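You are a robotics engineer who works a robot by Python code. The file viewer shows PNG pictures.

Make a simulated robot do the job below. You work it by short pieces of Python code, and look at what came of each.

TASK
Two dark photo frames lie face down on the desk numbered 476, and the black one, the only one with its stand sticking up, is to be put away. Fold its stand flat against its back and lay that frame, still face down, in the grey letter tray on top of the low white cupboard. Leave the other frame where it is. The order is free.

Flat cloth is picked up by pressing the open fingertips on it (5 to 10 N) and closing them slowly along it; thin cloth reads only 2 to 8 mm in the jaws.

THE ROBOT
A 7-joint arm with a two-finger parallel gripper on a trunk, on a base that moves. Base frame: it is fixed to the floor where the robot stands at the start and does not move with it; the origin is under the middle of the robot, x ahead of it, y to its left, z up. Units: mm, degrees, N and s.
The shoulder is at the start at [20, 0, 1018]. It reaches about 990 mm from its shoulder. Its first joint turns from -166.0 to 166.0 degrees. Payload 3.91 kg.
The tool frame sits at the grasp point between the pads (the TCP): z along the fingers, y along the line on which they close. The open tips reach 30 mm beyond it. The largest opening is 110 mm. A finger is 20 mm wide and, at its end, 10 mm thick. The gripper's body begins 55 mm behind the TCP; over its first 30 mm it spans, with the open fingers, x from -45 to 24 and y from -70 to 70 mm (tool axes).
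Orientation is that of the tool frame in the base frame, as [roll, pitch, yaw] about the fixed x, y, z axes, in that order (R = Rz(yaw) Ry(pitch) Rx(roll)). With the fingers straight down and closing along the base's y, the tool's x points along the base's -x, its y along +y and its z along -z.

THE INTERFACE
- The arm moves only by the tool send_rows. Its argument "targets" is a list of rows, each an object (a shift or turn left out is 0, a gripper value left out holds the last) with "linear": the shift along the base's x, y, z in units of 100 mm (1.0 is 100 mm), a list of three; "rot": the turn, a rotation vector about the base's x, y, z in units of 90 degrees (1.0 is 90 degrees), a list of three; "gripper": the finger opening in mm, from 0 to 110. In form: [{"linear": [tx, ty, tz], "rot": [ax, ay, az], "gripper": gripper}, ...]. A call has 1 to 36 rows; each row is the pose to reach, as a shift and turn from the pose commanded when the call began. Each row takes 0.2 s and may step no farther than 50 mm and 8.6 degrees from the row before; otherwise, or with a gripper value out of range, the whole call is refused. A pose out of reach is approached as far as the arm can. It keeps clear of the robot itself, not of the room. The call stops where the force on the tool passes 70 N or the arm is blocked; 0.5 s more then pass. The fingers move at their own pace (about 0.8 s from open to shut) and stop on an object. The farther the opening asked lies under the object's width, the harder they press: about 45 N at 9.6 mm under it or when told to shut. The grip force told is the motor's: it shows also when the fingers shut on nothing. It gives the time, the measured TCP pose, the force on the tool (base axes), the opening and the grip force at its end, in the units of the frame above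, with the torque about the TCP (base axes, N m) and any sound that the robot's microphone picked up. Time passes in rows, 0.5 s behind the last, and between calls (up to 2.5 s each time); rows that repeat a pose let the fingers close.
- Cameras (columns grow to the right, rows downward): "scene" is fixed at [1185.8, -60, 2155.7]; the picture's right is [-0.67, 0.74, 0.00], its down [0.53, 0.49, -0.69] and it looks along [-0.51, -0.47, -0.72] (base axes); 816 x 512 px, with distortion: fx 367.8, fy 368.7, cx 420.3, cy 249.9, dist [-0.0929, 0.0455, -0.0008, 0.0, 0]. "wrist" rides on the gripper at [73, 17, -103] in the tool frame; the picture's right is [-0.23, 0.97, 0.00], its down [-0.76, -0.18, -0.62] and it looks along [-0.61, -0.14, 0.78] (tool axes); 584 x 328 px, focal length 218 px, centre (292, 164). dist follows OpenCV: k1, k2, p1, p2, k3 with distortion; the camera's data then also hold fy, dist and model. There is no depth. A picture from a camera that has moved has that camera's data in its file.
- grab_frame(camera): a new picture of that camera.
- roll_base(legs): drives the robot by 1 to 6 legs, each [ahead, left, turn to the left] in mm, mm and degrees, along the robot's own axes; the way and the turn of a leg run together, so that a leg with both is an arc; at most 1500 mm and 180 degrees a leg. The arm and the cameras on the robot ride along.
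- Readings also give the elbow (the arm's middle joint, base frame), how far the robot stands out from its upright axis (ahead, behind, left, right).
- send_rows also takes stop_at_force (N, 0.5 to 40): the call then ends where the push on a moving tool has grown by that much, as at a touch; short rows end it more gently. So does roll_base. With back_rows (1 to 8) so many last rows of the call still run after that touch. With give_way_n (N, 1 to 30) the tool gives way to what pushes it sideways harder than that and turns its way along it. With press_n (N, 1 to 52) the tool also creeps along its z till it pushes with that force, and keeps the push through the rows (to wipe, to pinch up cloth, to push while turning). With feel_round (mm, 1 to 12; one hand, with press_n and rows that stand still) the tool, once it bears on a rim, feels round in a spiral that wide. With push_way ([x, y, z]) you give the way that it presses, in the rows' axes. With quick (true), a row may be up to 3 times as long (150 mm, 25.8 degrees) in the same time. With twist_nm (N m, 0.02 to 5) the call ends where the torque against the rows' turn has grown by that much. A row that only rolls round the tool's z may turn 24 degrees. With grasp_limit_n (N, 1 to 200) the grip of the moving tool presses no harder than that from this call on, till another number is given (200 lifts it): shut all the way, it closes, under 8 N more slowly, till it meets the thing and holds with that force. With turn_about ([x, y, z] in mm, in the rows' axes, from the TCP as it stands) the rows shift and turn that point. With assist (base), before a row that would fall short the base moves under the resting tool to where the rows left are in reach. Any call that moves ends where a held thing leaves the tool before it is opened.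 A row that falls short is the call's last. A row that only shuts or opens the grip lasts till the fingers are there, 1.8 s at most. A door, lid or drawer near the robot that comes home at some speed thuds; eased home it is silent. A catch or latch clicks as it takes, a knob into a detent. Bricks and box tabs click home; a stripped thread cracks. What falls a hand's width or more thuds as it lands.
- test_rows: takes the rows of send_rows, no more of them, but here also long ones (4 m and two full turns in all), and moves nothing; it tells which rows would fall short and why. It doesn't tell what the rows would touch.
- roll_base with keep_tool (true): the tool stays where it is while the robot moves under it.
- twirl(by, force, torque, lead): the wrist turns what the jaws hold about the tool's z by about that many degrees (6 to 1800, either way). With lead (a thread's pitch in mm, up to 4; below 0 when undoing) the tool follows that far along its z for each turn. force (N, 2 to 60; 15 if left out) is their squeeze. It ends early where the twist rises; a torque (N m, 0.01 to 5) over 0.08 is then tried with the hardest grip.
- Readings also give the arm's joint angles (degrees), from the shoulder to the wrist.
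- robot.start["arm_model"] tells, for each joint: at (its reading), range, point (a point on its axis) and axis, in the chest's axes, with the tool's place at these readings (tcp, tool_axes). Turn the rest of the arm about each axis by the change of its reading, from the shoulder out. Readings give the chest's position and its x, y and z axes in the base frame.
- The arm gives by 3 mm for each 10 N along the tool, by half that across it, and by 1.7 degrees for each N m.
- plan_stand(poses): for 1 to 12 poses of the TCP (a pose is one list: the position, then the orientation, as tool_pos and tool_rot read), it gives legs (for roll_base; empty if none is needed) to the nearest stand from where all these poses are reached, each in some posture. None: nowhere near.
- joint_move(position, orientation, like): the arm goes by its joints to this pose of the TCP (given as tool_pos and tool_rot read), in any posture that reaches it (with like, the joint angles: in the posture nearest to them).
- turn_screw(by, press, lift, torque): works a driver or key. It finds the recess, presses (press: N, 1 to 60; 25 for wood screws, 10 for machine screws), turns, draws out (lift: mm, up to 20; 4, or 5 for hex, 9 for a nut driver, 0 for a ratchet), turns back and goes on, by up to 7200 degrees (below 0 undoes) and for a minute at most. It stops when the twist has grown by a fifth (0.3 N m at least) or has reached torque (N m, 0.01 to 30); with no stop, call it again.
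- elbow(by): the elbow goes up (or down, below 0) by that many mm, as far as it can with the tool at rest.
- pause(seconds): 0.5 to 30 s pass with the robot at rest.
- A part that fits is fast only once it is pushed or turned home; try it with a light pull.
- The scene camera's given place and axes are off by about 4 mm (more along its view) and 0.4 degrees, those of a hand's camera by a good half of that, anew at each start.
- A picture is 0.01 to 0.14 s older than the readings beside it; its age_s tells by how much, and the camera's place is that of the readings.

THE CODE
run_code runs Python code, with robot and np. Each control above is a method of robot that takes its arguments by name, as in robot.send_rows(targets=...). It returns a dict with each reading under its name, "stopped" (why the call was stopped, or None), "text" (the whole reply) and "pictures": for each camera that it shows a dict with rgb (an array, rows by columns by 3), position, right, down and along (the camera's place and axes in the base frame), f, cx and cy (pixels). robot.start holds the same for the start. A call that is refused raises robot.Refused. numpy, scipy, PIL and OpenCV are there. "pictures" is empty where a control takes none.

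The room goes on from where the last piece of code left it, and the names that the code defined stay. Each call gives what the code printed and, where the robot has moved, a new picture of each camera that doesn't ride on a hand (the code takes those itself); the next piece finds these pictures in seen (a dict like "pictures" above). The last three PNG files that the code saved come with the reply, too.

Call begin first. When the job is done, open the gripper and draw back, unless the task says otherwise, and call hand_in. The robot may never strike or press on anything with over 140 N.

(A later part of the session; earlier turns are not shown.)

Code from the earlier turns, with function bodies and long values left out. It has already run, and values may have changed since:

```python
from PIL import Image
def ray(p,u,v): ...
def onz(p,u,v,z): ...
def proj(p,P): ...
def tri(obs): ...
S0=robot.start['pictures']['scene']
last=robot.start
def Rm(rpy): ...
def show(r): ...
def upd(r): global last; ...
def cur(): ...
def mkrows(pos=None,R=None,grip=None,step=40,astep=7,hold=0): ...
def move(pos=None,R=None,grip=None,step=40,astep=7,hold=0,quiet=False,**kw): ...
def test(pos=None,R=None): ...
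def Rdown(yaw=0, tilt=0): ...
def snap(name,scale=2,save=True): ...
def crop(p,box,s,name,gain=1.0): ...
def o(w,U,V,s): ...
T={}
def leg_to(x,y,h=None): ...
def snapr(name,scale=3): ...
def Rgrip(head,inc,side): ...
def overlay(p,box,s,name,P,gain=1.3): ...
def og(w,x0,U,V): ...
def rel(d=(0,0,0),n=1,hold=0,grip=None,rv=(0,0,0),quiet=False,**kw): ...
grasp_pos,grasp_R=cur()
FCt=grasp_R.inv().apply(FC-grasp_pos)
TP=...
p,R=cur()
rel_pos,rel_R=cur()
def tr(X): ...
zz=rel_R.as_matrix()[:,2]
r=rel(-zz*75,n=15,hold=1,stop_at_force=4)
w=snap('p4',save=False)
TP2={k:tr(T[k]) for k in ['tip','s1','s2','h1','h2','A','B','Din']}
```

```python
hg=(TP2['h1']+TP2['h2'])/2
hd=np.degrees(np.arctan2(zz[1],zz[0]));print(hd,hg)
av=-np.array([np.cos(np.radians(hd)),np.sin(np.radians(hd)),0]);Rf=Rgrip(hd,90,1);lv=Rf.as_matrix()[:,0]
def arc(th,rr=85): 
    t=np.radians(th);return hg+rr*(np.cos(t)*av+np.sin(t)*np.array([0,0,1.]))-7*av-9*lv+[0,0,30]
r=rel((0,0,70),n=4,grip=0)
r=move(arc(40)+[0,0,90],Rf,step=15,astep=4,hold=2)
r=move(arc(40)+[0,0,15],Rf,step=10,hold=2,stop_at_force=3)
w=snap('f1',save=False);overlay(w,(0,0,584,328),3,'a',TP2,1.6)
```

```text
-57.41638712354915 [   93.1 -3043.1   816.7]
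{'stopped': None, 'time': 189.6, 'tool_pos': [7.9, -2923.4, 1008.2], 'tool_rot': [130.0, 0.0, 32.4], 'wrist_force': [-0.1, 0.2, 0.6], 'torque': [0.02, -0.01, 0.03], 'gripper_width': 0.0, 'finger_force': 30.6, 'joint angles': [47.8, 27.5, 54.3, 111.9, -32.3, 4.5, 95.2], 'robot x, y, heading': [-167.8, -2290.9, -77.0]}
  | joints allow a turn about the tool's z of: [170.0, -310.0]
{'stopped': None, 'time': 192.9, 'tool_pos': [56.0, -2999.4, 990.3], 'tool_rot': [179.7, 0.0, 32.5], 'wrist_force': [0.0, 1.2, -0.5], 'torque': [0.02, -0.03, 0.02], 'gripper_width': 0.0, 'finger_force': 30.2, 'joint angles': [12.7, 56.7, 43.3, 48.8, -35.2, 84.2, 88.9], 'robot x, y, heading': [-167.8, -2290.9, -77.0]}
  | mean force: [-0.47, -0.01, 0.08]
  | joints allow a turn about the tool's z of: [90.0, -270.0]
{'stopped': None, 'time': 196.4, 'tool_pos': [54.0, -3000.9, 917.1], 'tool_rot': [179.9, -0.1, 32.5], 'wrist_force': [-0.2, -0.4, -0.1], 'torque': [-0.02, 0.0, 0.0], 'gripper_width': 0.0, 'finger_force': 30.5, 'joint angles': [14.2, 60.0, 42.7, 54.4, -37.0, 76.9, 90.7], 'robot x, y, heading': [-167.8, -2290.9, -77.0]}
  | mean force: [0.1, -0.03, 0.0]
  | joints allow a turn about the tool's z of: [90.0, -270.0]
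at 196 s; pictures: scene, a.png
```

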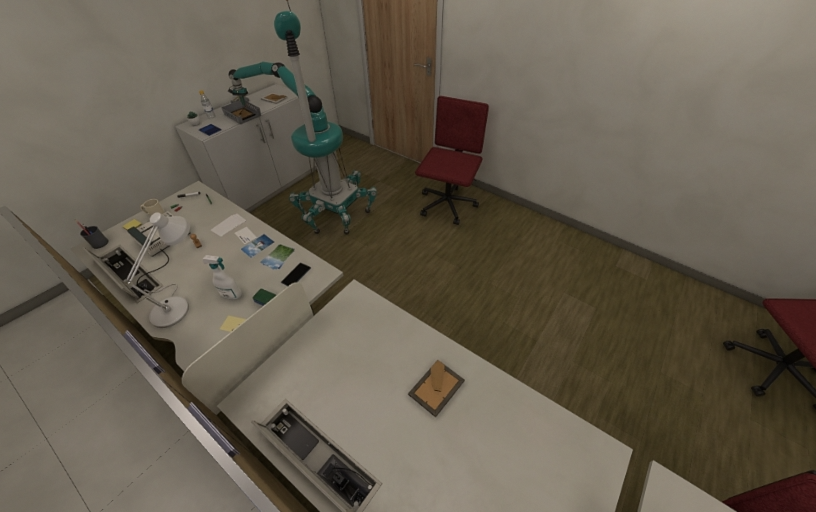

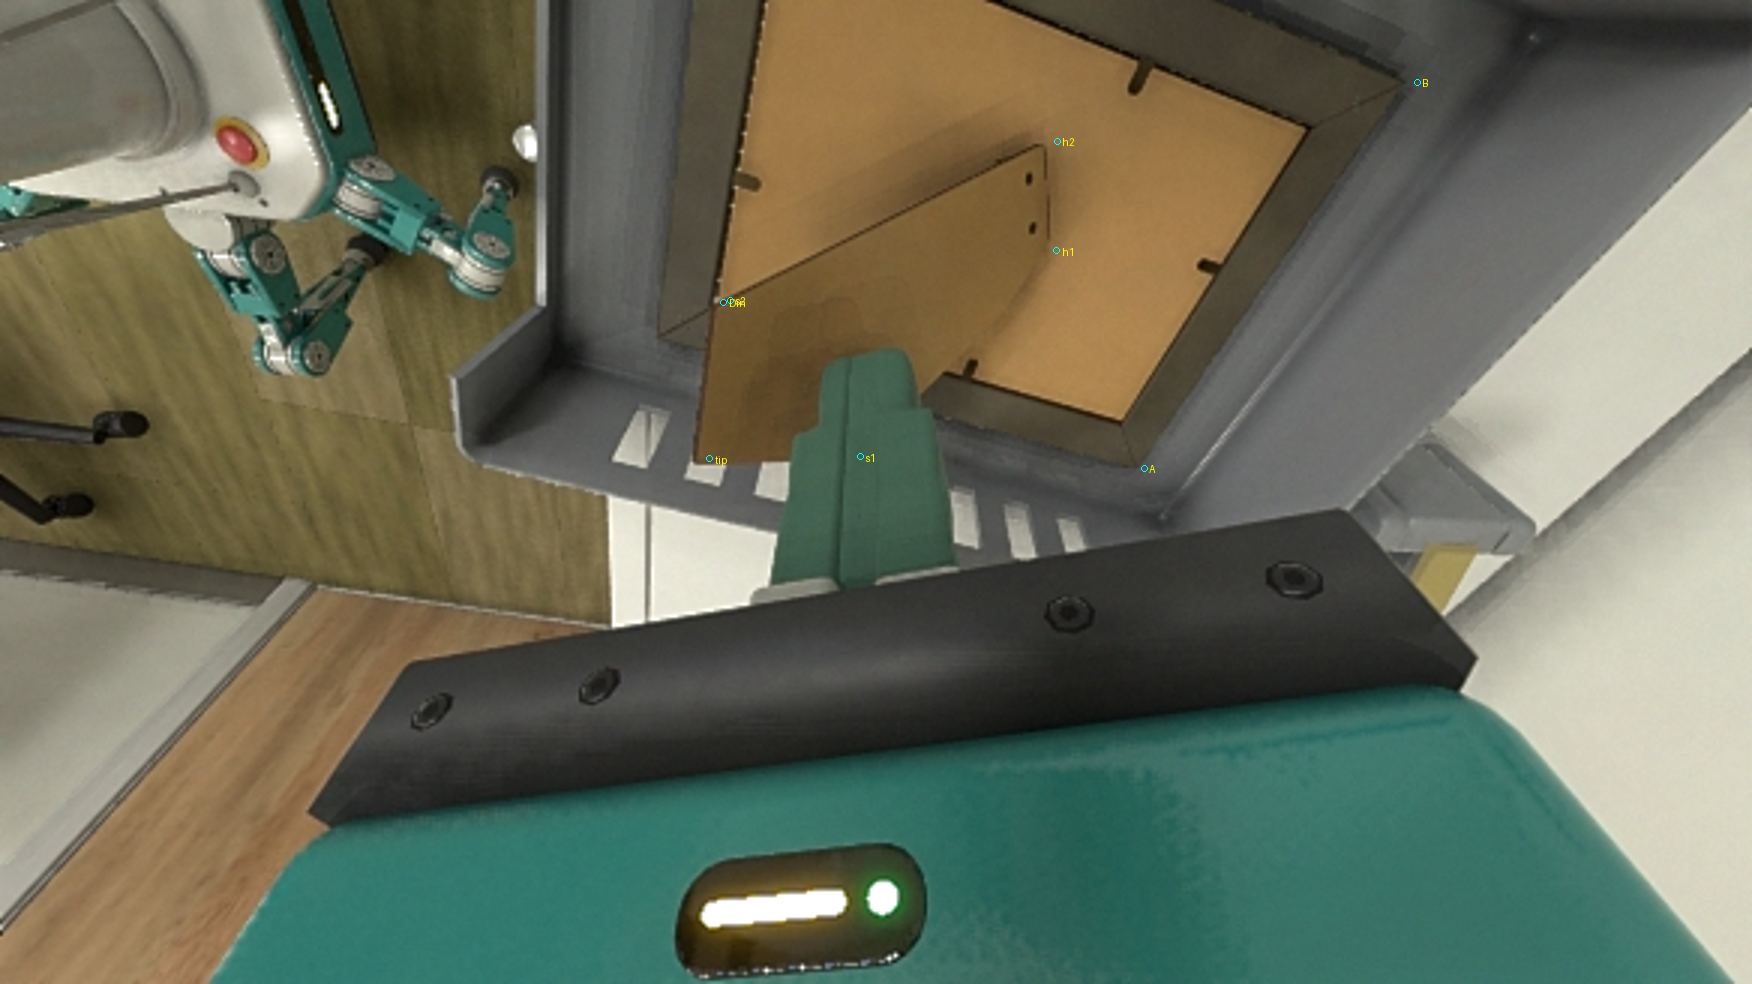

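```python
def path(pts,hold=0,**kw):
    p0,_=cur()
    rows=[{'linear':((np.array(q)-p0)/100).tolist()} for q in list(pts)+[pts[-1]]*hold]
    r=upd(robot.send_rows(targets=rows,**kw));show(r);return r
print(last['elbow'])
pts=[arc(40)+[0,0,h] for h in (12,9,6,3)]+[arc(t) for t in np.arange(40,19,-1.5)]
r=path(pts,hold=3,stop_at_force=8)
w=snap('f2',save=False);overlay(w,(0,0,584,328),3,'a',TP2,1.6)
```

```text
[-144.6, -2658.4, 1183.3]
{'stopped': None, 'time': 200.8, 'tool_pos': [45.2, -2984.6, 876.3], 'tool_rot': [-180.0, -0.1, 32.5], 'wrist_force': [0.0, 0.4, -0.1], 'torque': [0.02, -0.01, 0.0], 'gripper_width': 0.0, 'finger_force': 30.3, 'joint angles': [16.4, 59.3, 41.4, 62.5, -37.0, 70.5, 92.5], 'robot x, y, heading': [-167.8, -2290.9, -77.0]}
  | mean force: [0.11, -0.25, -0.1]
  | joints allow a turn about the tool's z of: [100.0, -270.0]
at 201 s; pictures: scene, a.png
```

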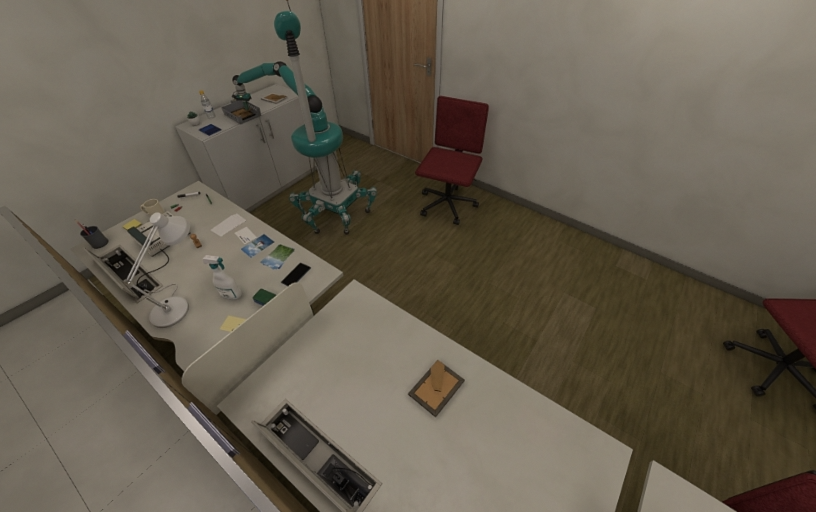

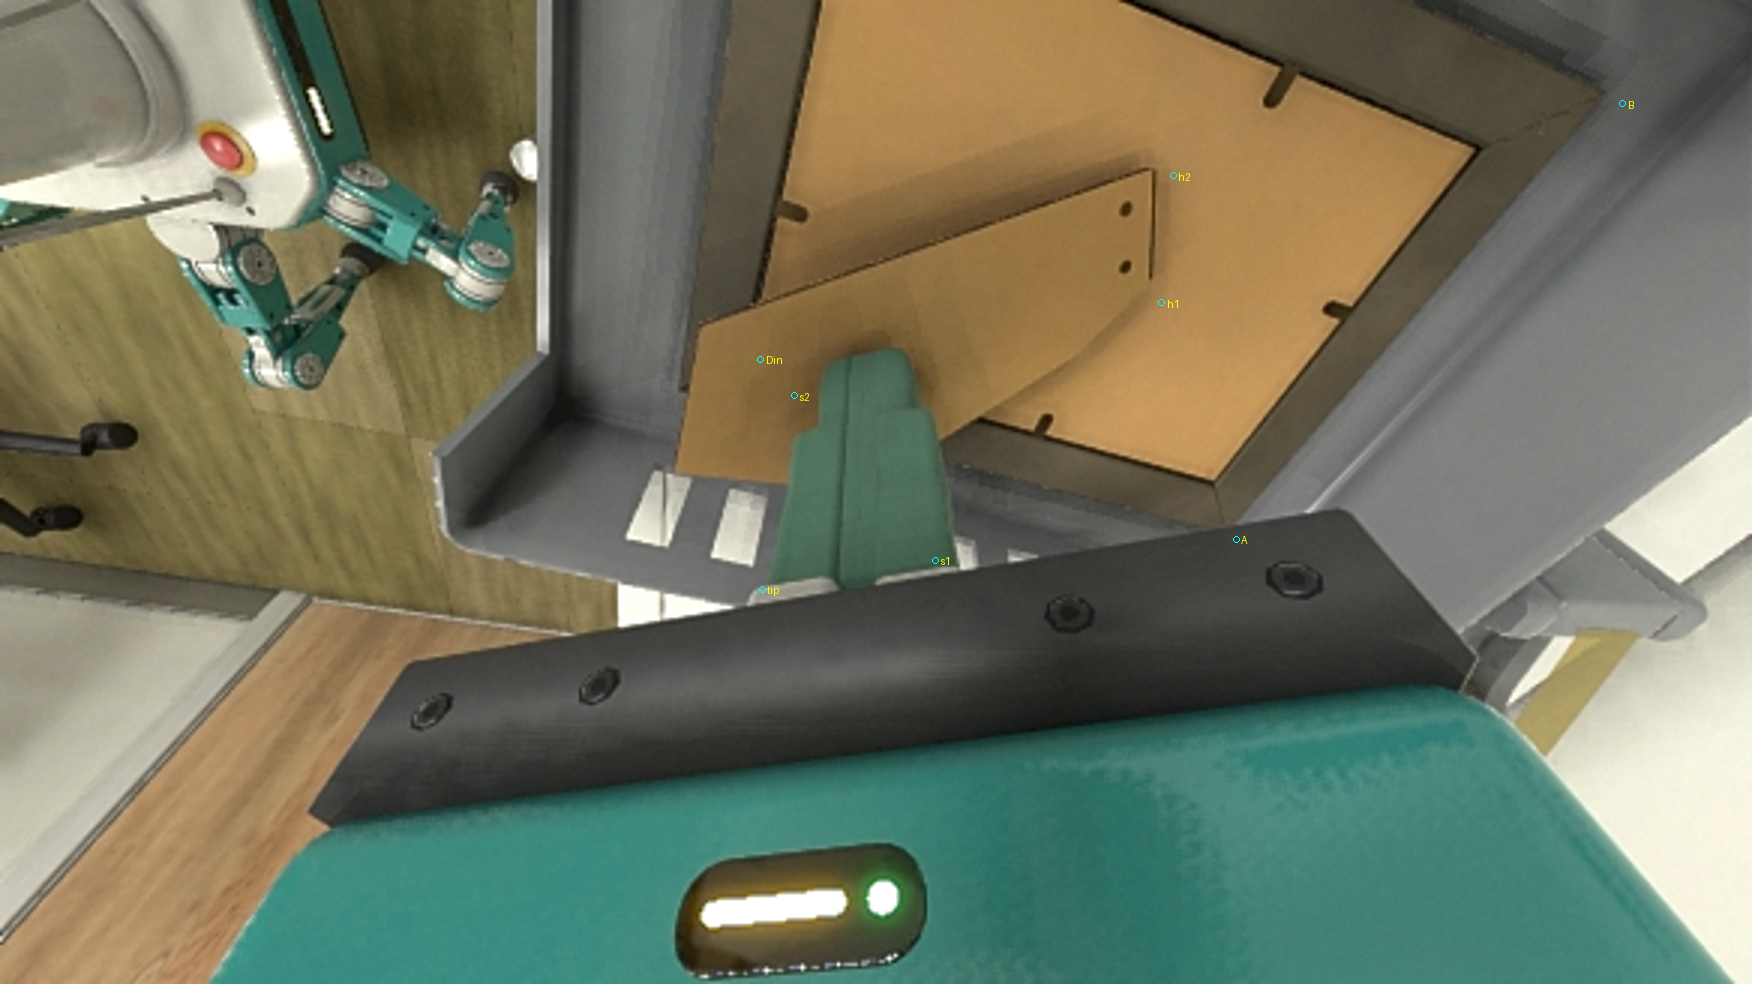

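```python
pts=[arc(t) for t in np.arange(19.5,-6,-0.8)]
print(len(pts),arc(0))
r=path(pts,stop_at_force=4)
r=upd(robot.pause(seconds=0.6));show(r)
w=snap('f3',save=False);overlay(w,(0,0,584,328),3,'a',{},1.6)
```

```text
32 [   43.5 -2982.3   846.7]
{'stopped': "stopped in row 26: the force on the tool changed by as much as was asked; the commanded pose now lies on the row's line, as far along as the tool got", 'time': 206.5, 'tool_pos': [43.8, -2983.4, 849.5], 'tool_rot': [-180.0, -0.1, 32.5], 'wrist_force': [0.6, 0.4, 0.0], 'torque': [-0.01, -0.02, 0.0], 'gripper_width': 0.0, 'finger_force': 30.7, 'joint angles': [16.8, 61.1, 41.5, 63.7, -38.6, 68.1, 93.4], 'robot x, y, heading': [-167.8, -2290.9, -77.0]}
  | joints allow a turn about the tool's z of: [110.0, -270.0]
{'stopped': None, 'time': 207.1, 'tool_pos': [43.8, -2983.4, 849.5], 'tool_rot': [-180.0, -0.1, 32.5], 'wrist_force': [0.5, 0.2, 0.1], 'torque': [-0.03, -0.01, 0.0], 'gripper_width': 0.0, 'finger_force': 30.6, 'joint angles': [16.8, 61.1, 41.5, 63.7, -38.6, 68.1, 93.4], 'robot x, y, heading': [-167.8, -2290.9, -77.0]}
  | mean force: [-0.12, 0.48, 0.35]
at 207 s; pictures: scene, a.png
```

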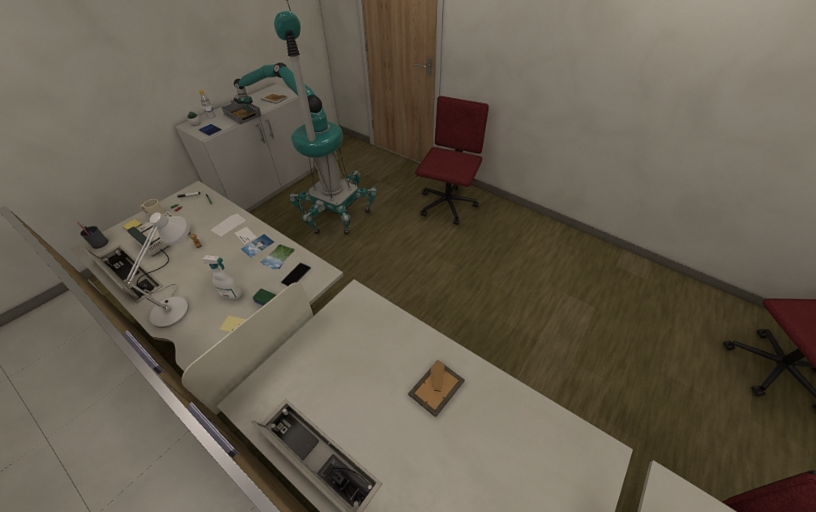

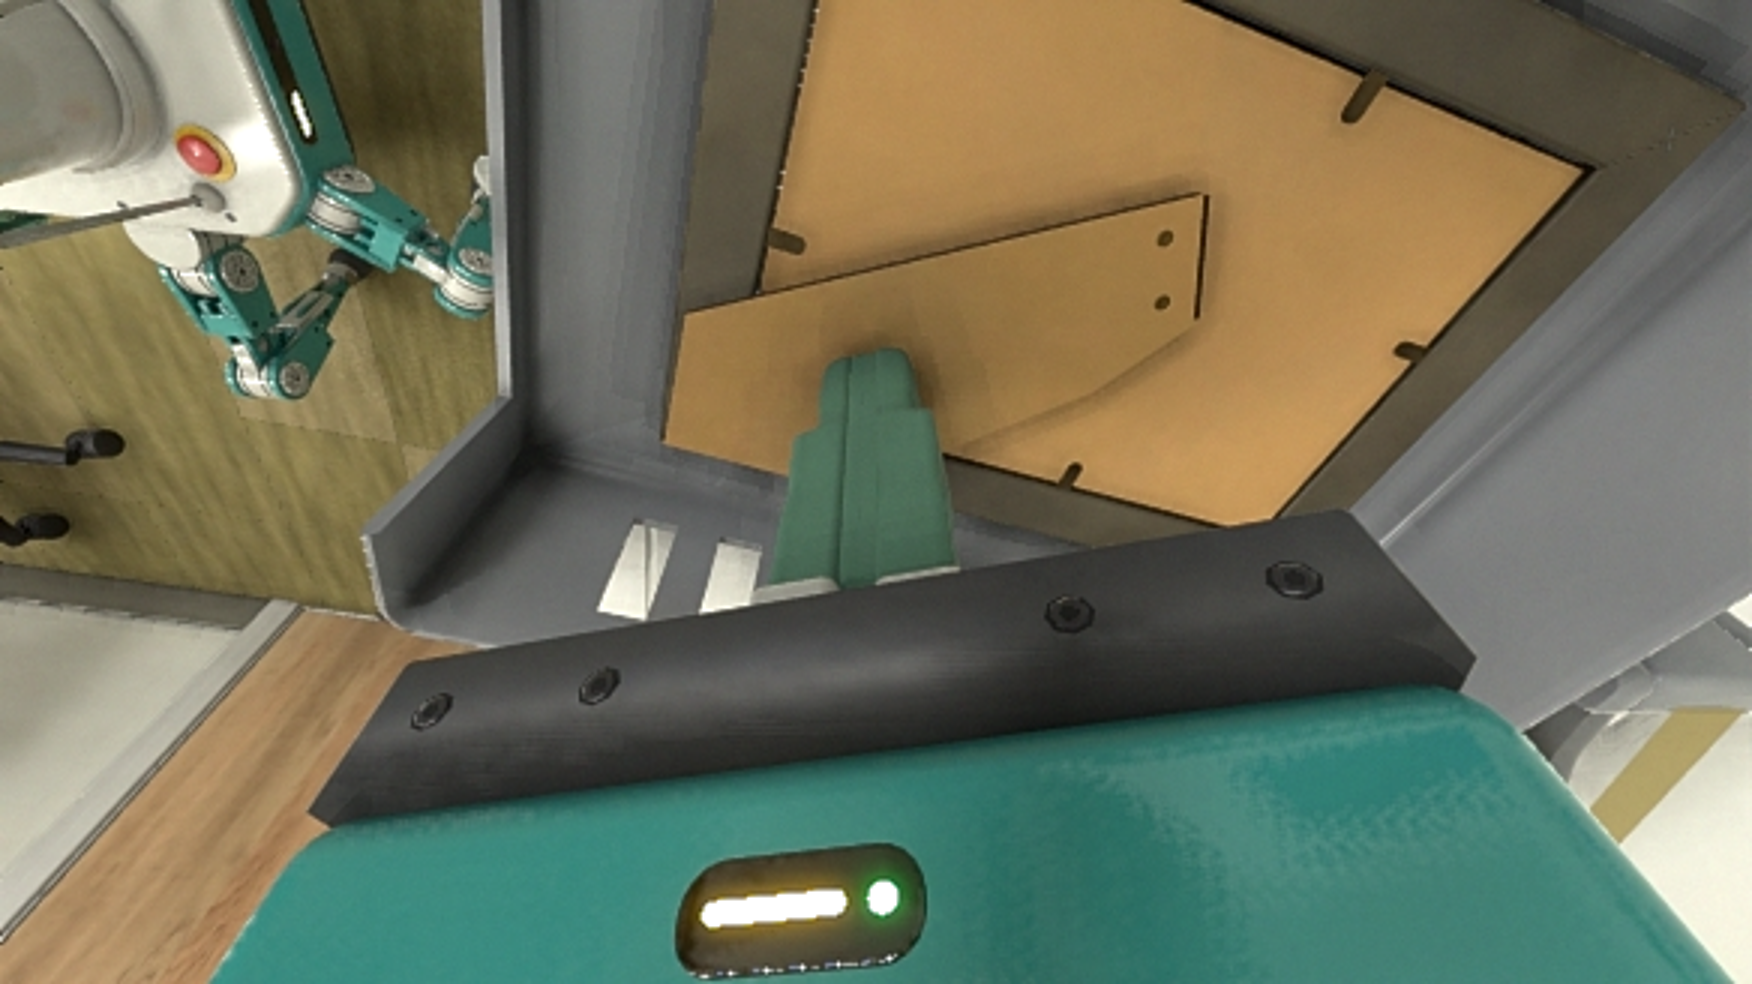

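```python
r=rel((0,0,30),n=6,hold=2)
w=snap('f4',save=False);overlay(w,(0,0,584,328),3,'a',{},1.6)
r=rel((0,0,120),n=6)
r=move([20,-2900,960],Rgrip(-62,36,1),step=15,astep=4,hold=2)
r=upd(robot.pause(seconds=3))
w=snap('f5',save=False);crop(w,(140,0,400,180),6,'b',1.7)
```

```text
{'stopped': None, 'time': 208.7, 'tool_pos': [44.4, -2984.2, 879.4], 'tool_rot': [-180.0, -0.1, 32.5], 'wrist_force': [-0.2, 1.0, -0.4], 'torque': [0.02, 0.0, -0.01], 'gripper_width': 0.0, 'finger_force': 29.9, 'joint angles': [16.8, 58.9, 41.9, 63.0, -37.2, 70.5, 92.7], 'robot x, y, heading': [-167.8, -2290.9, -77.0]}
  | mean force: [0.15, 0.32, -0.09]
  | joints allow a turn about the tool's z of: [110.0, -270.0]
{'stopped': None, 'time': 210.4, 'tool_pos': [43.2, -2981.8, 997.6], 'tool_rot': [179.9, -0.1, 32.6], 'wrist_force': [-0.8, 0.7, -1.0], 'torque': [0.0, 0.02, -0.01], 'gripper_width': 0.0, 'finger_force': 30.8, 'joint angles': [15.9, 52.9, 44.0, 55.8, -33.8, 82.3, 89.9], 'robot x, y, heading': [-167.8, -2290.9, -77.0]}
  | joints allow a turn about the tool's z of: [90.0, -270.0]
{'stopped': None, 'time': 213.8, 'tool_pos': [20.6, -2901.7, 961.8], 'tool_rot': [126.4, -0.2, 27.9], 'wrist_force': [0.1, 0.8, -0.2], 'torque': [-0.02, -0.01, -0.02], 'gripper_width': 0.0, 'finger_force': 30.8, 'joint angles': [11.1, 20.4, 13.1, 119.3, -36.6, -14.2, 114.0], 'robot x, y, heading': [-167.8, -2290.9, -77.0]}
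  | mean force: [-0.33, 0.4, 0.07]
  | joints allow a turn about the tool's z of: [230.0, -360.0]
at 217 s; pictures: scene, a.png, b.png
```

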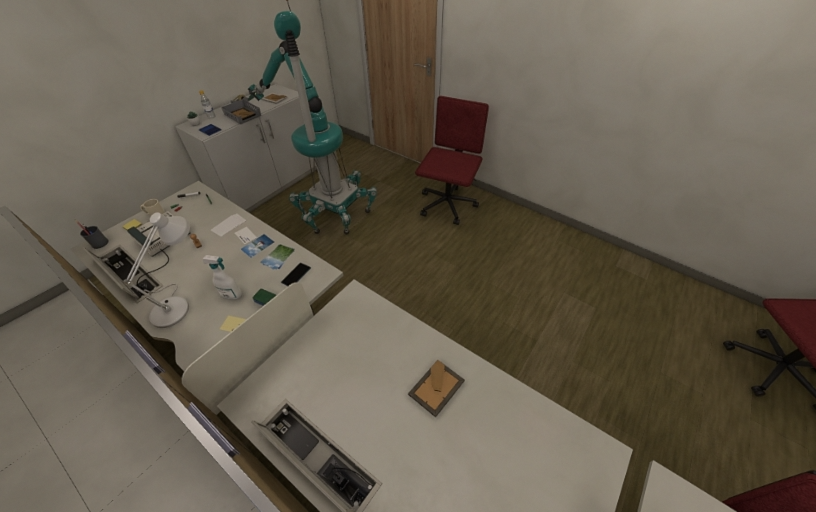

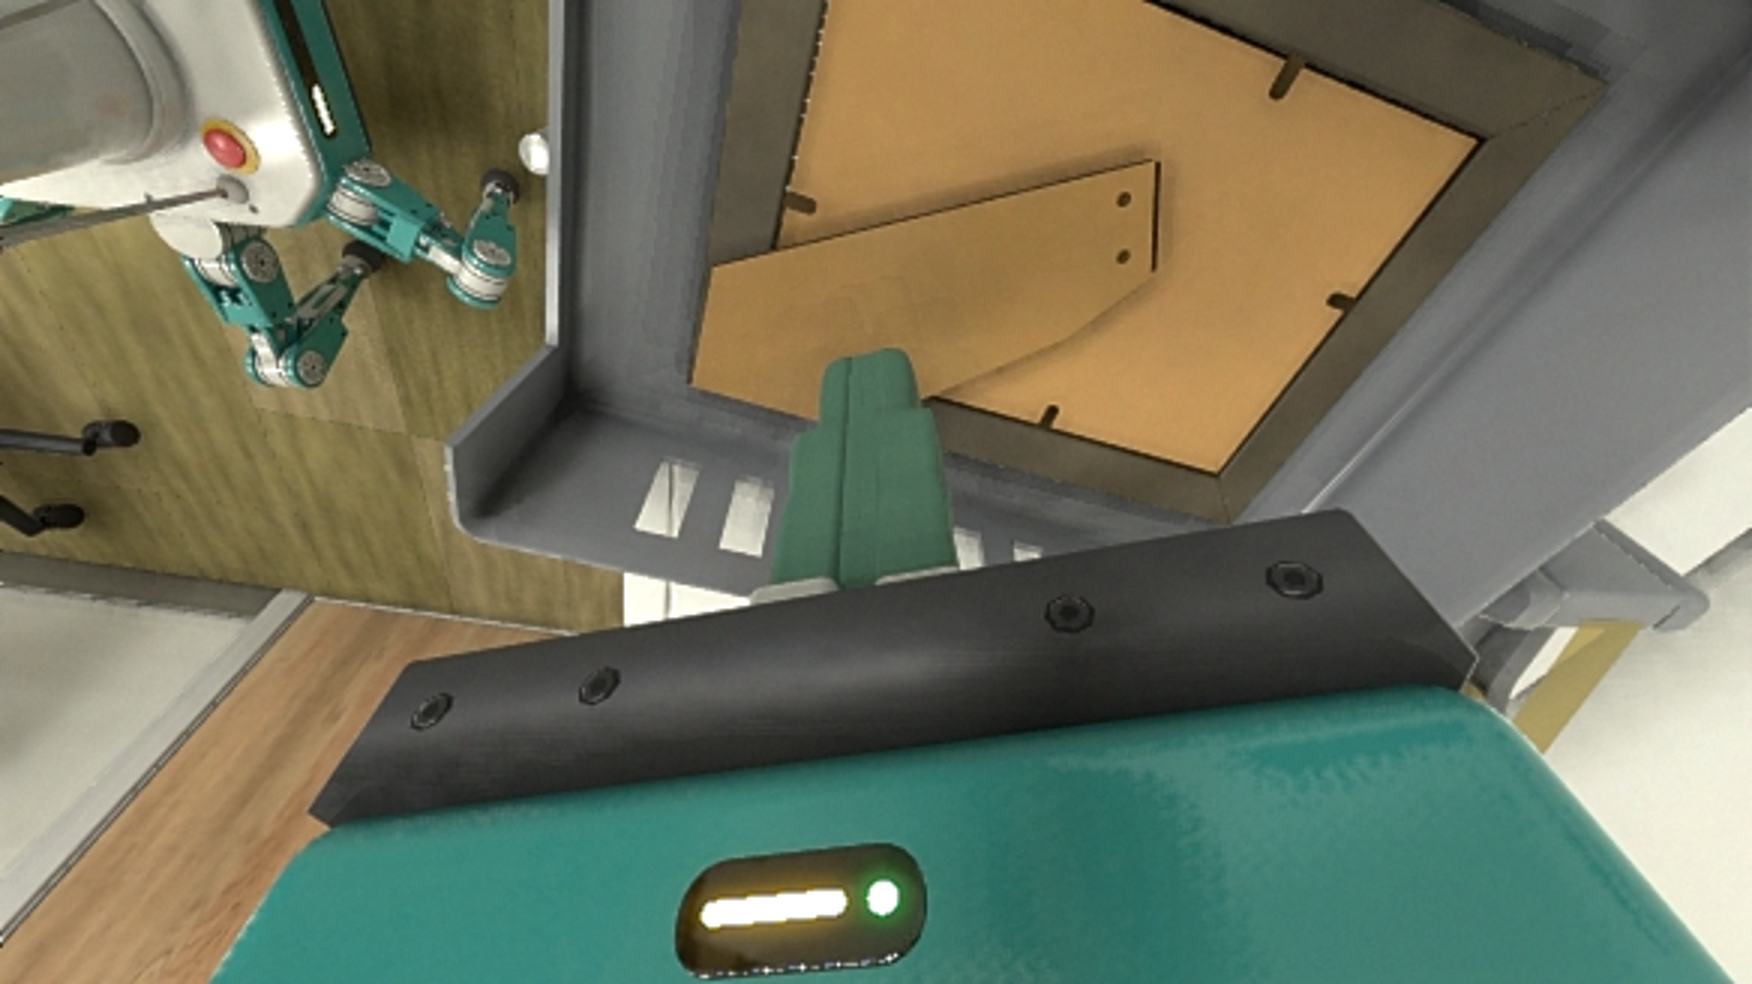

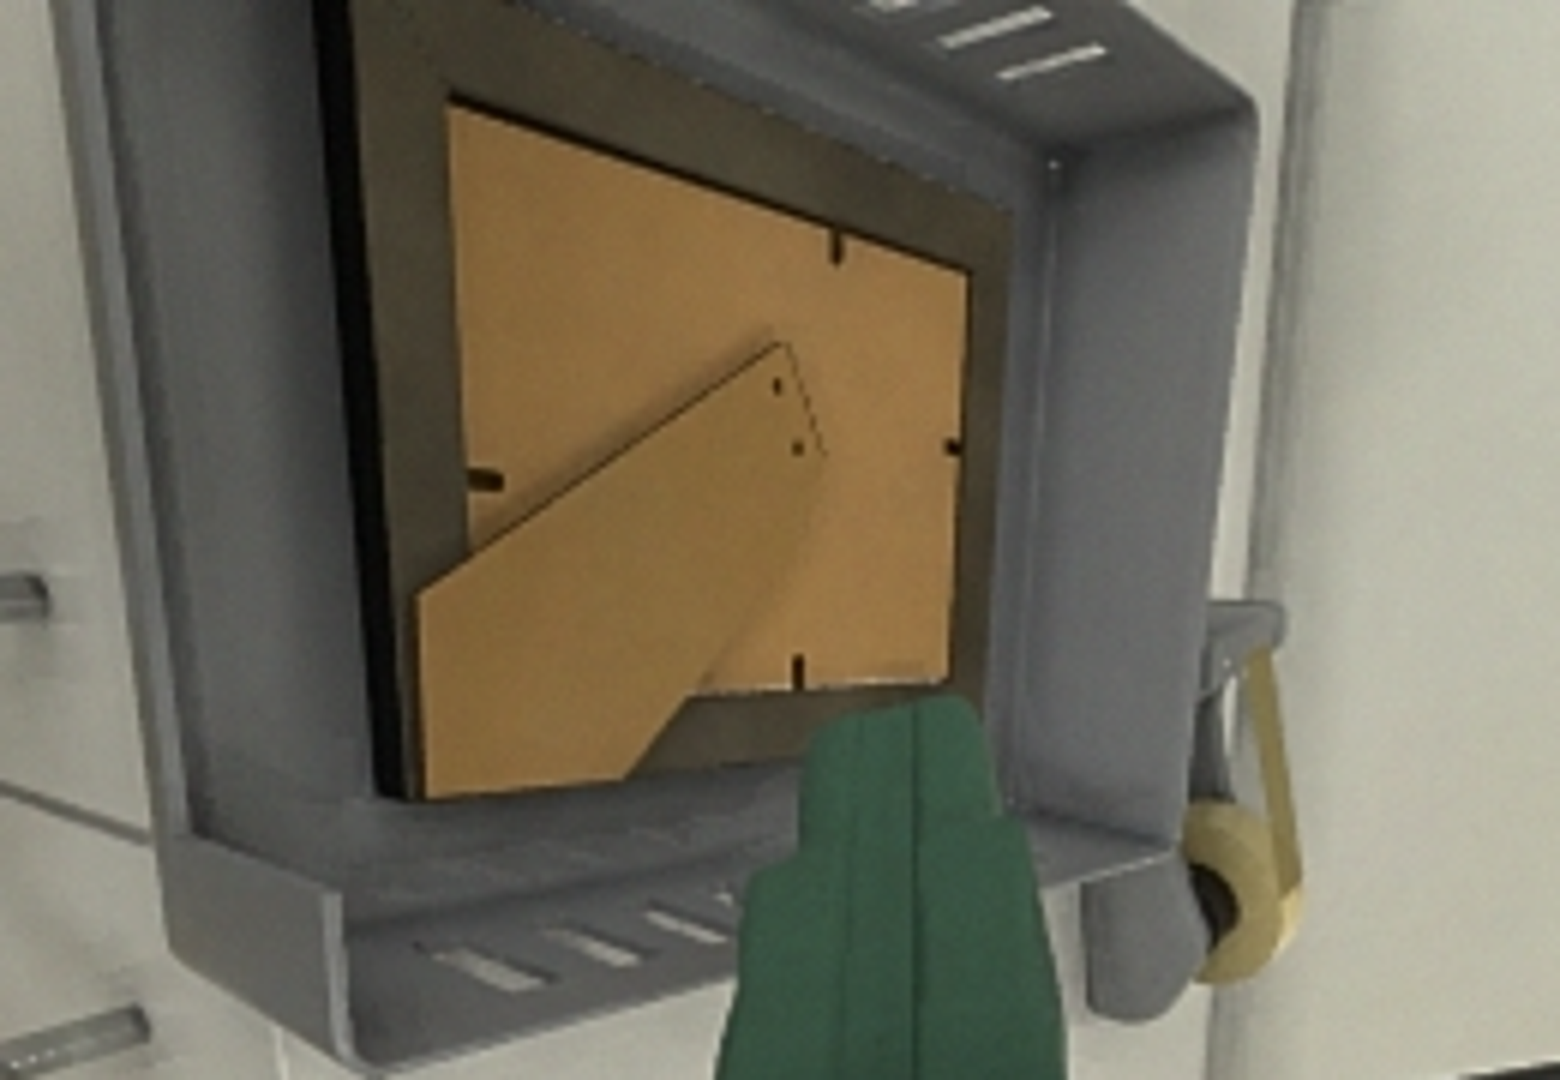

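```python
Rl=Rgrip(-72,18,1)
test([30,-2835,950],Rl)
r=move([30,-2835,950],Rl,step=15,astep=4,hold=1)
test([30,-2835,850],Rl)
r=move([30,-2835,850],Rl,step=10,hold=2,stop_at_force=4)
w=snap('f6',3);crop(w,(220,40,380,160),9,'b',1.8)
```

```text
every row is in reach
{'stopped': None, 'time': 218.6, 'tool_pos': [28.8, -2834.5, 948.8], 'tool_rot': [107.7, 0.0, 18.2], 'wrist_force': [-0.2, -0.8, 0.5], 'torque': [0.02, 0.02, 0.03], 'gripper_width': 0.0, 'finger_force': 31.0, 'joint angles': [-9.4, 19.7, -0.9, 136.4, 4.4, -48.3, 88.4], 'robot x, y, heading': [-167.8, -2290.9, -77.0]}
  | joints allow a turn about the tool's z of: [200.0, -360.0]
every row is in reach
{'stopped': None, 'time': 223.1, 'tool_pos': [32.1, -2834.7, 853.6], 'tool_rot': [108.2, 0.2, 17.8], 'wrist_force': [0.0, 0.8, -0.4], 'torque': [-0.01, 0.0, 0.0], 'gripper_width': 0.0, 'finger_force': 30.3, 'joint angles': [-10.7, 35.6, -1.7, 134.1, 4.7, -61.5, 90.0], 'robot x, y, heading': [-167.8, -2290.9, -77.0]}
  | mean force: [0.11, -0.16, -0.12]
  | joints allow a turn about the tool's z of: [190.0, -360.0]
at 223 s; pictures: scene, f6.png, b.png
```

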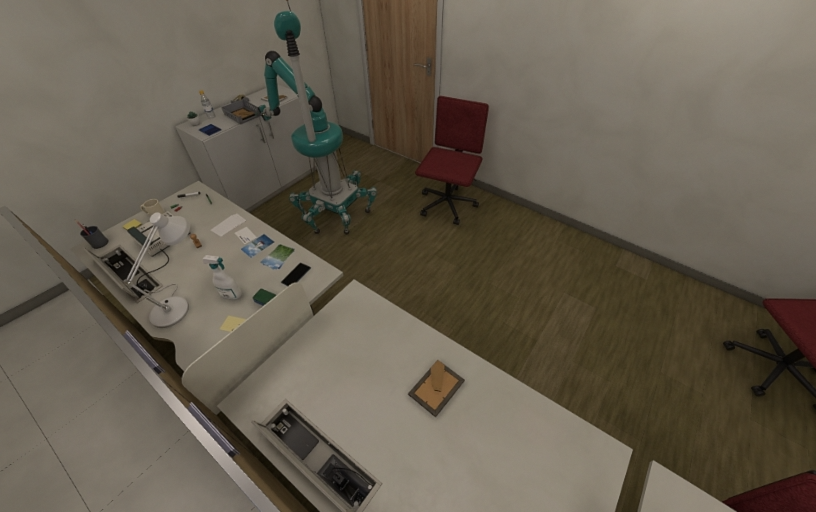

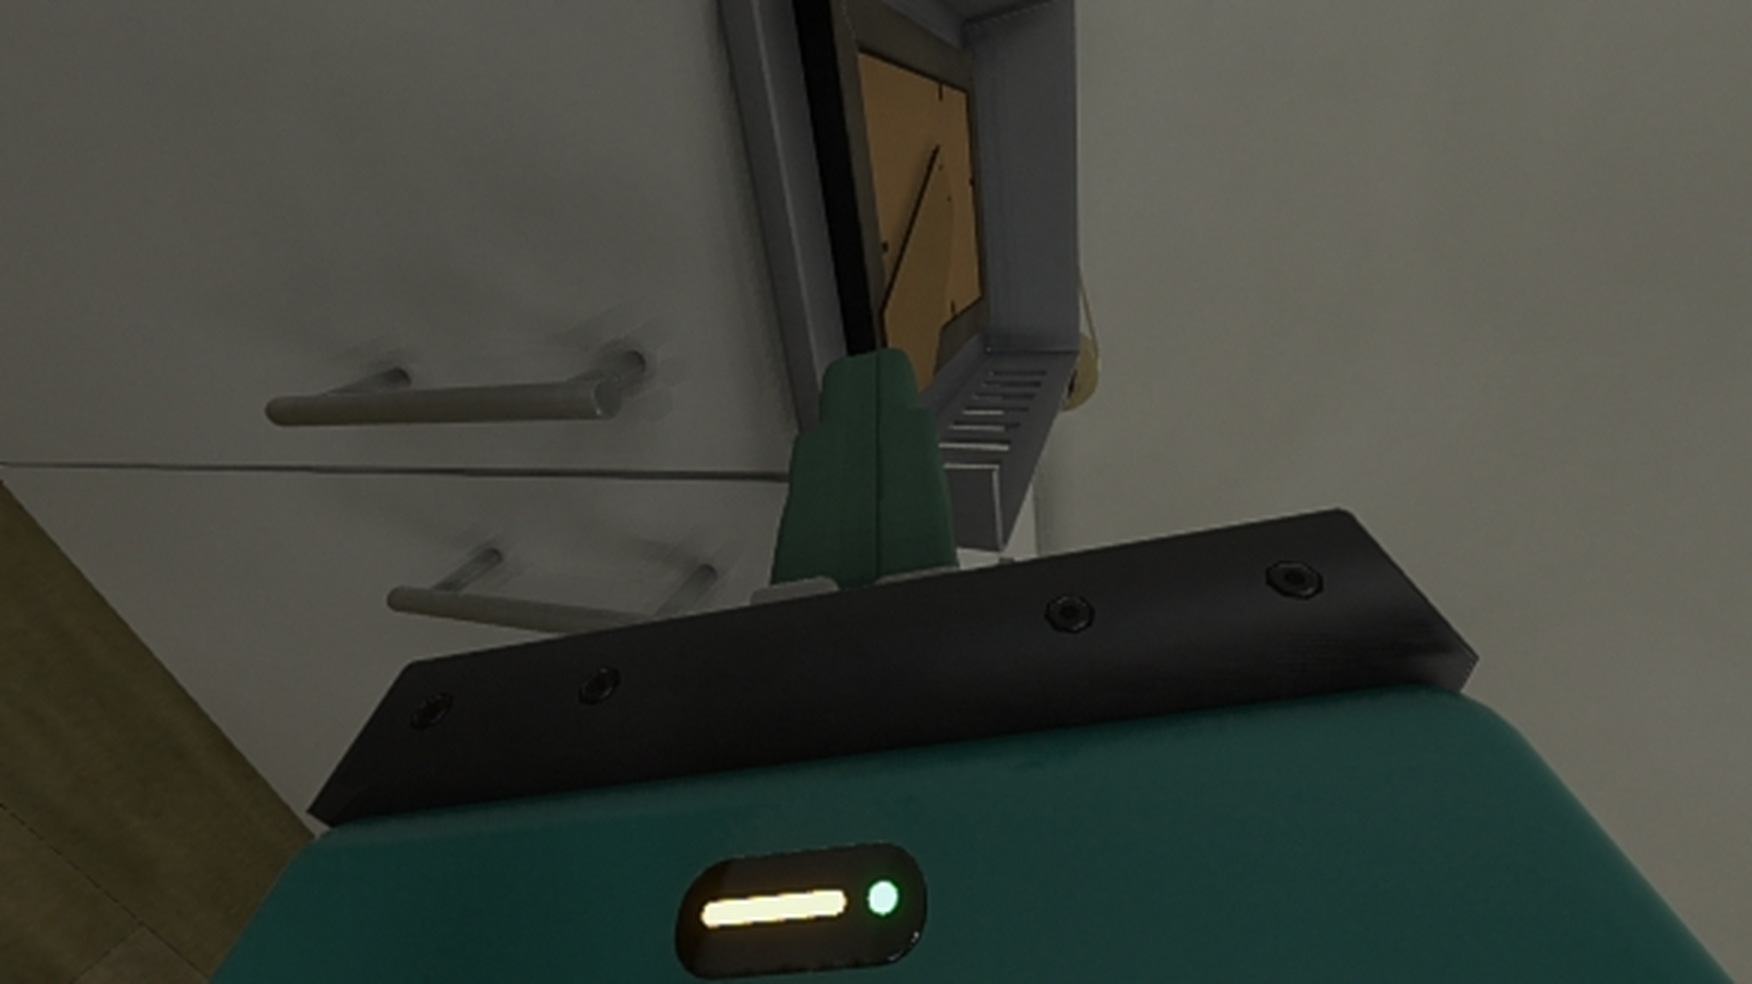

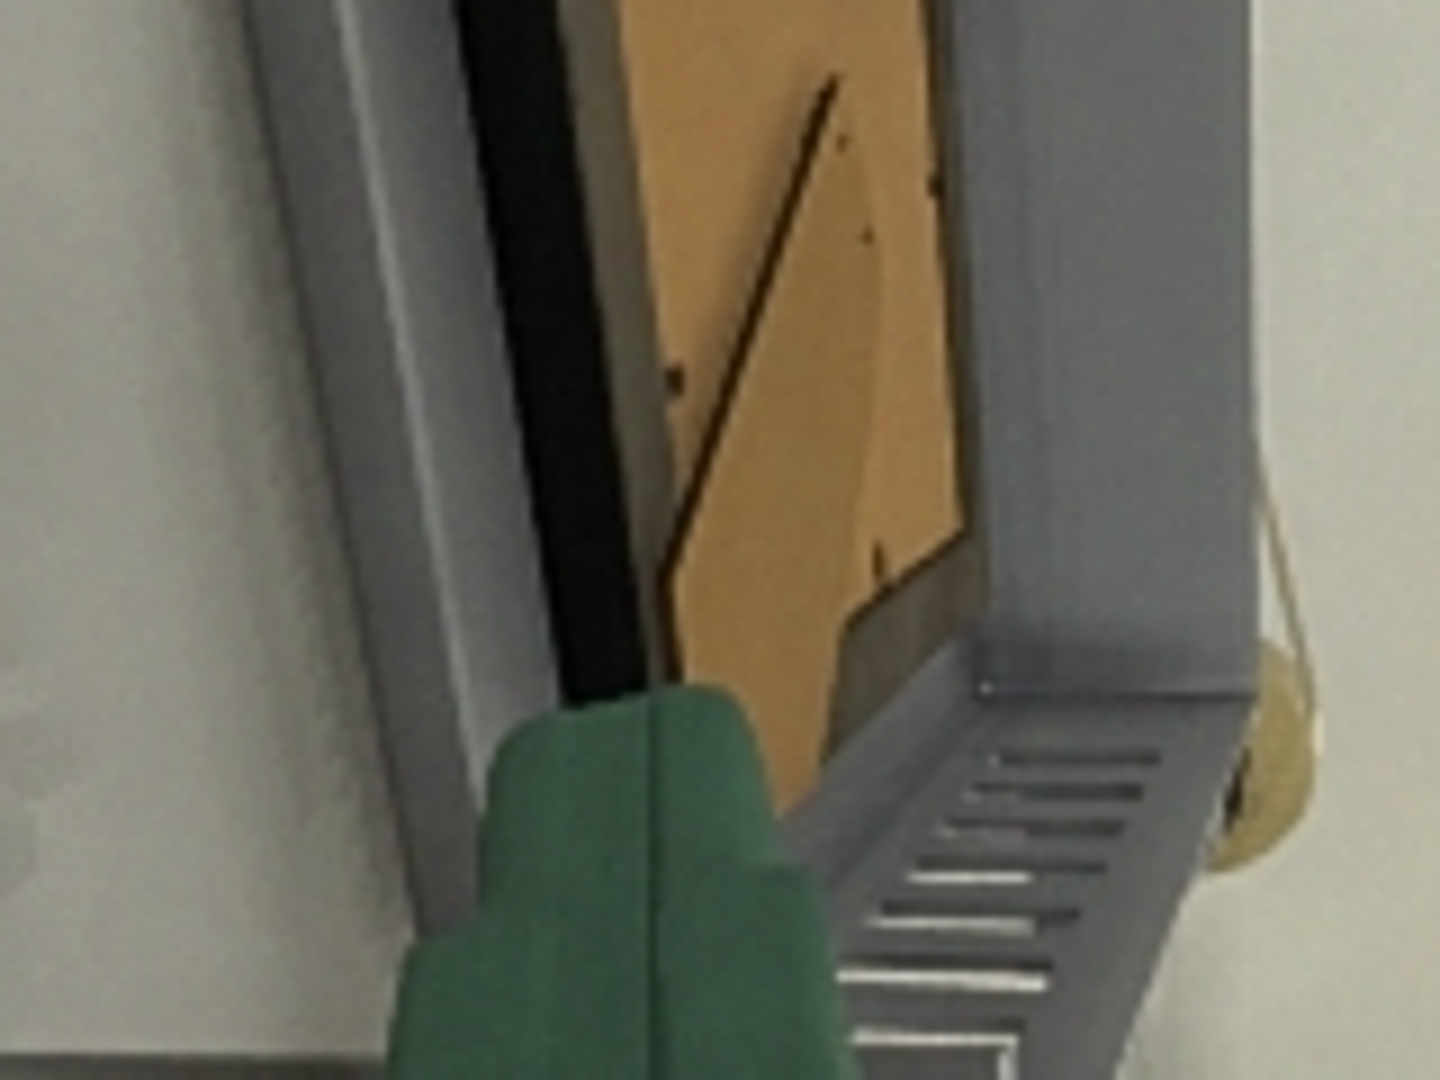

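```python
r=rel((0,10,150),n=8,quiet=True)
r=move([40,-2860,1120],Rdown(-80,-8),step=20,astep=5,hold=2,grip=110)
w=snap('z1',3)
r=move([-20,-2760,1150],step=20,hold=1)
s=robot.grab_frame(camera='scene')['pictures']['scene']
a=np.hstack([S0['rgb'][70:160,165:315],s['rgb'][70:160,165:315]]);b=np.hstack([S0['rgb'][350:440,385:535],s['rgb'][350:440,385:535]])
Image.fromarray(np.vstack([a,b])).resize((1500,900),Image.BICUBIC).save('cmp.png')
```

```text
{'stopped': None, 'time': 232.7, 'tool_pos': [40.8, -2858.3, 1118.0], 'tool_rot': [179.8, -7.9, 99.8], 'wrist_force': [-0.8, -0.3, -0.6], 'torque': [0.01, 0.01, 0.05], 'gripper_width': 109.9, 'finger_force': 0.1, 'joint angles': [23.9, 35.2, 50.9, 70.5, -22.9, 93.1, 26.5], 'robot x, y, heading': [-167.8, -2290.9, -77.0]}
  | mean force: [0.13, 0.29, 0.23]
  | joints allow a turn about the tool's z of: [160.0, -220.0]
{'stopped': None, 'time': 234.5, 'tool_pos': [-18.9, -2757.5, 1149.7], 'tool_rot': [179.7, -7.8, 99.8], 'wrist_force': [-0.8, 0.4, 0.0], 'torque': [-0.03, 0.01, 0.01], 'gripper_width': 109.9, 'finger_force': 0.1, 'joint angles': [43.2, 14.3, 56.6, 91.7, -9.4, 88.0, 17.6], 'robot x, y, heading': [-167.8, -2290.9, -77.0]}
  | joints allow a turn about the tool's z of: [160.0, -230.0]
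at 234 s; pictures: scene, z1.png, cmp.png
```

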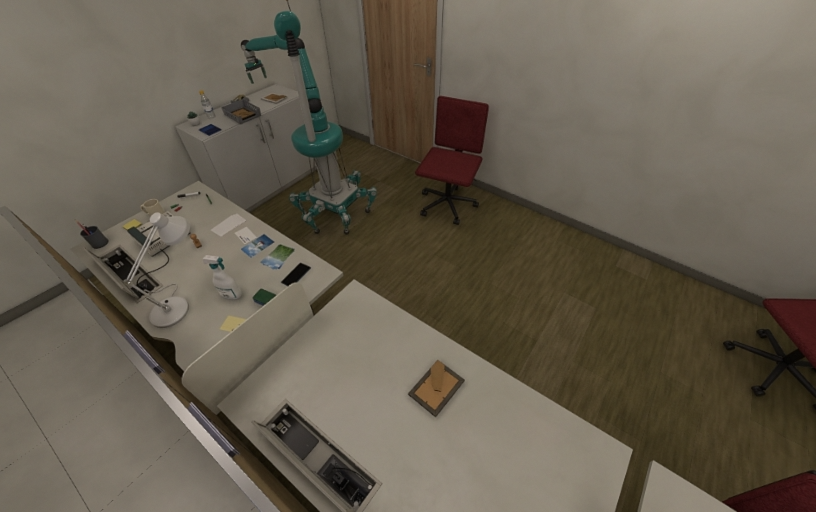

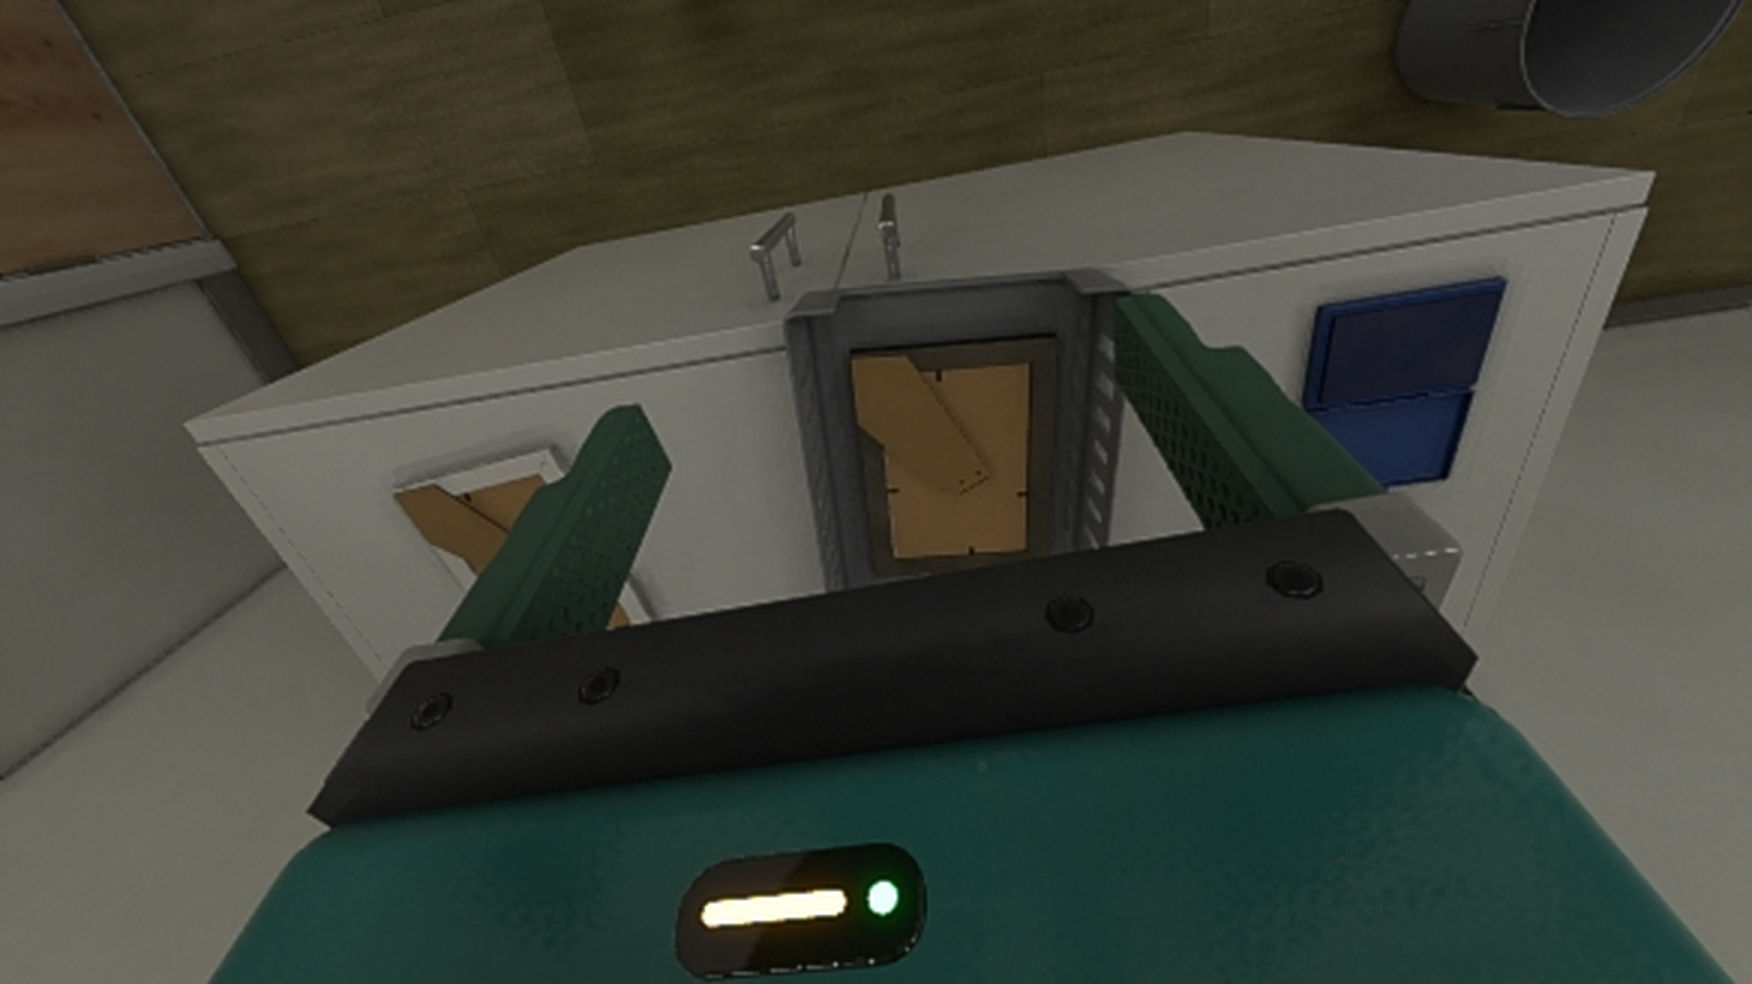

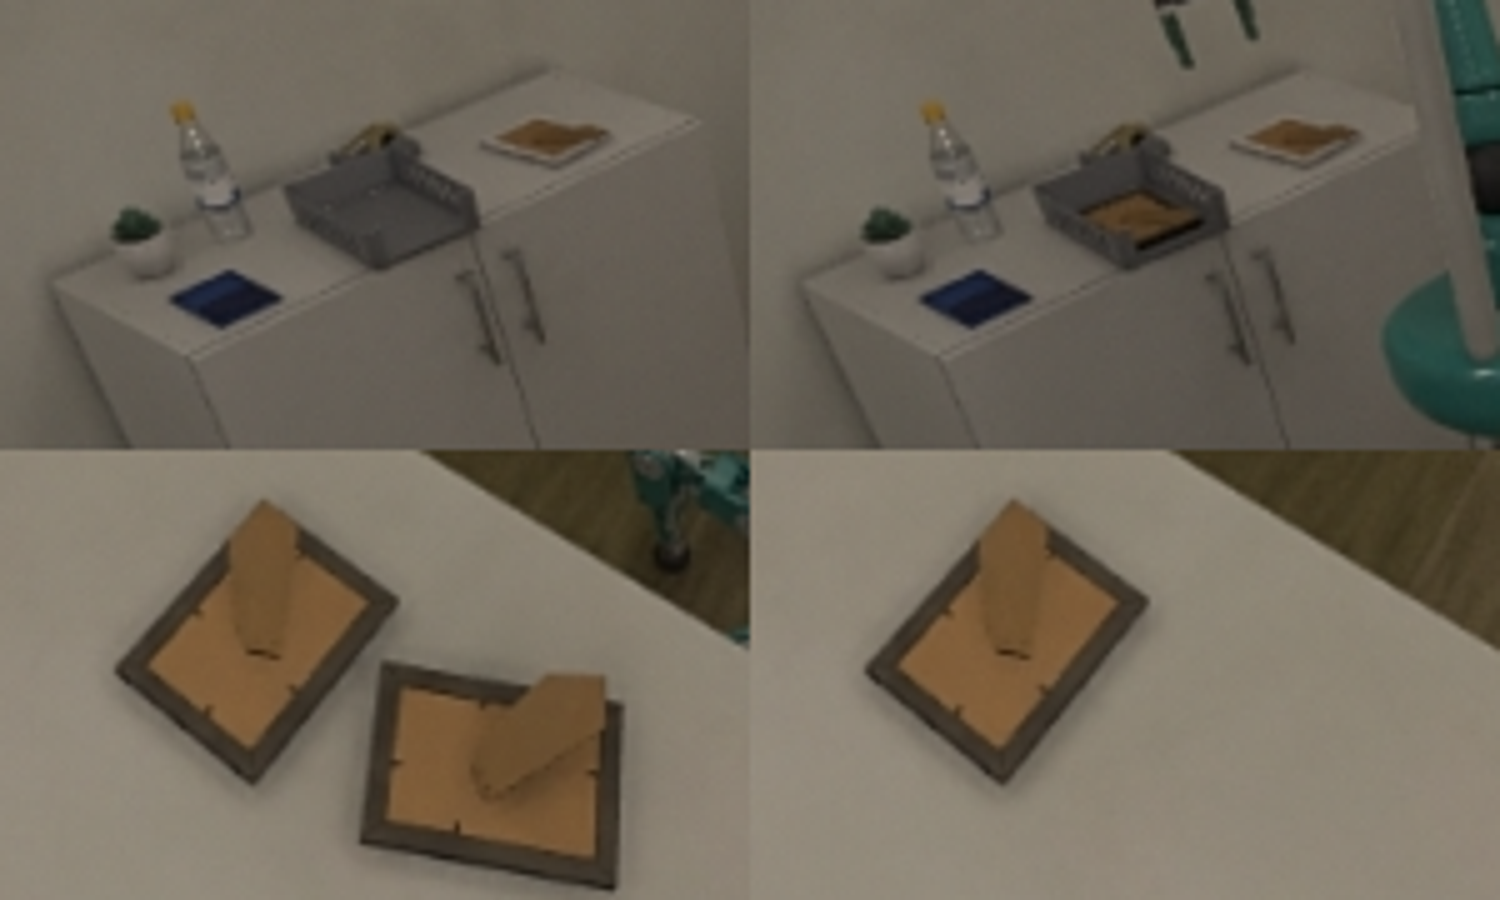

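Request:
hand_in()

```text
Handed in.
```

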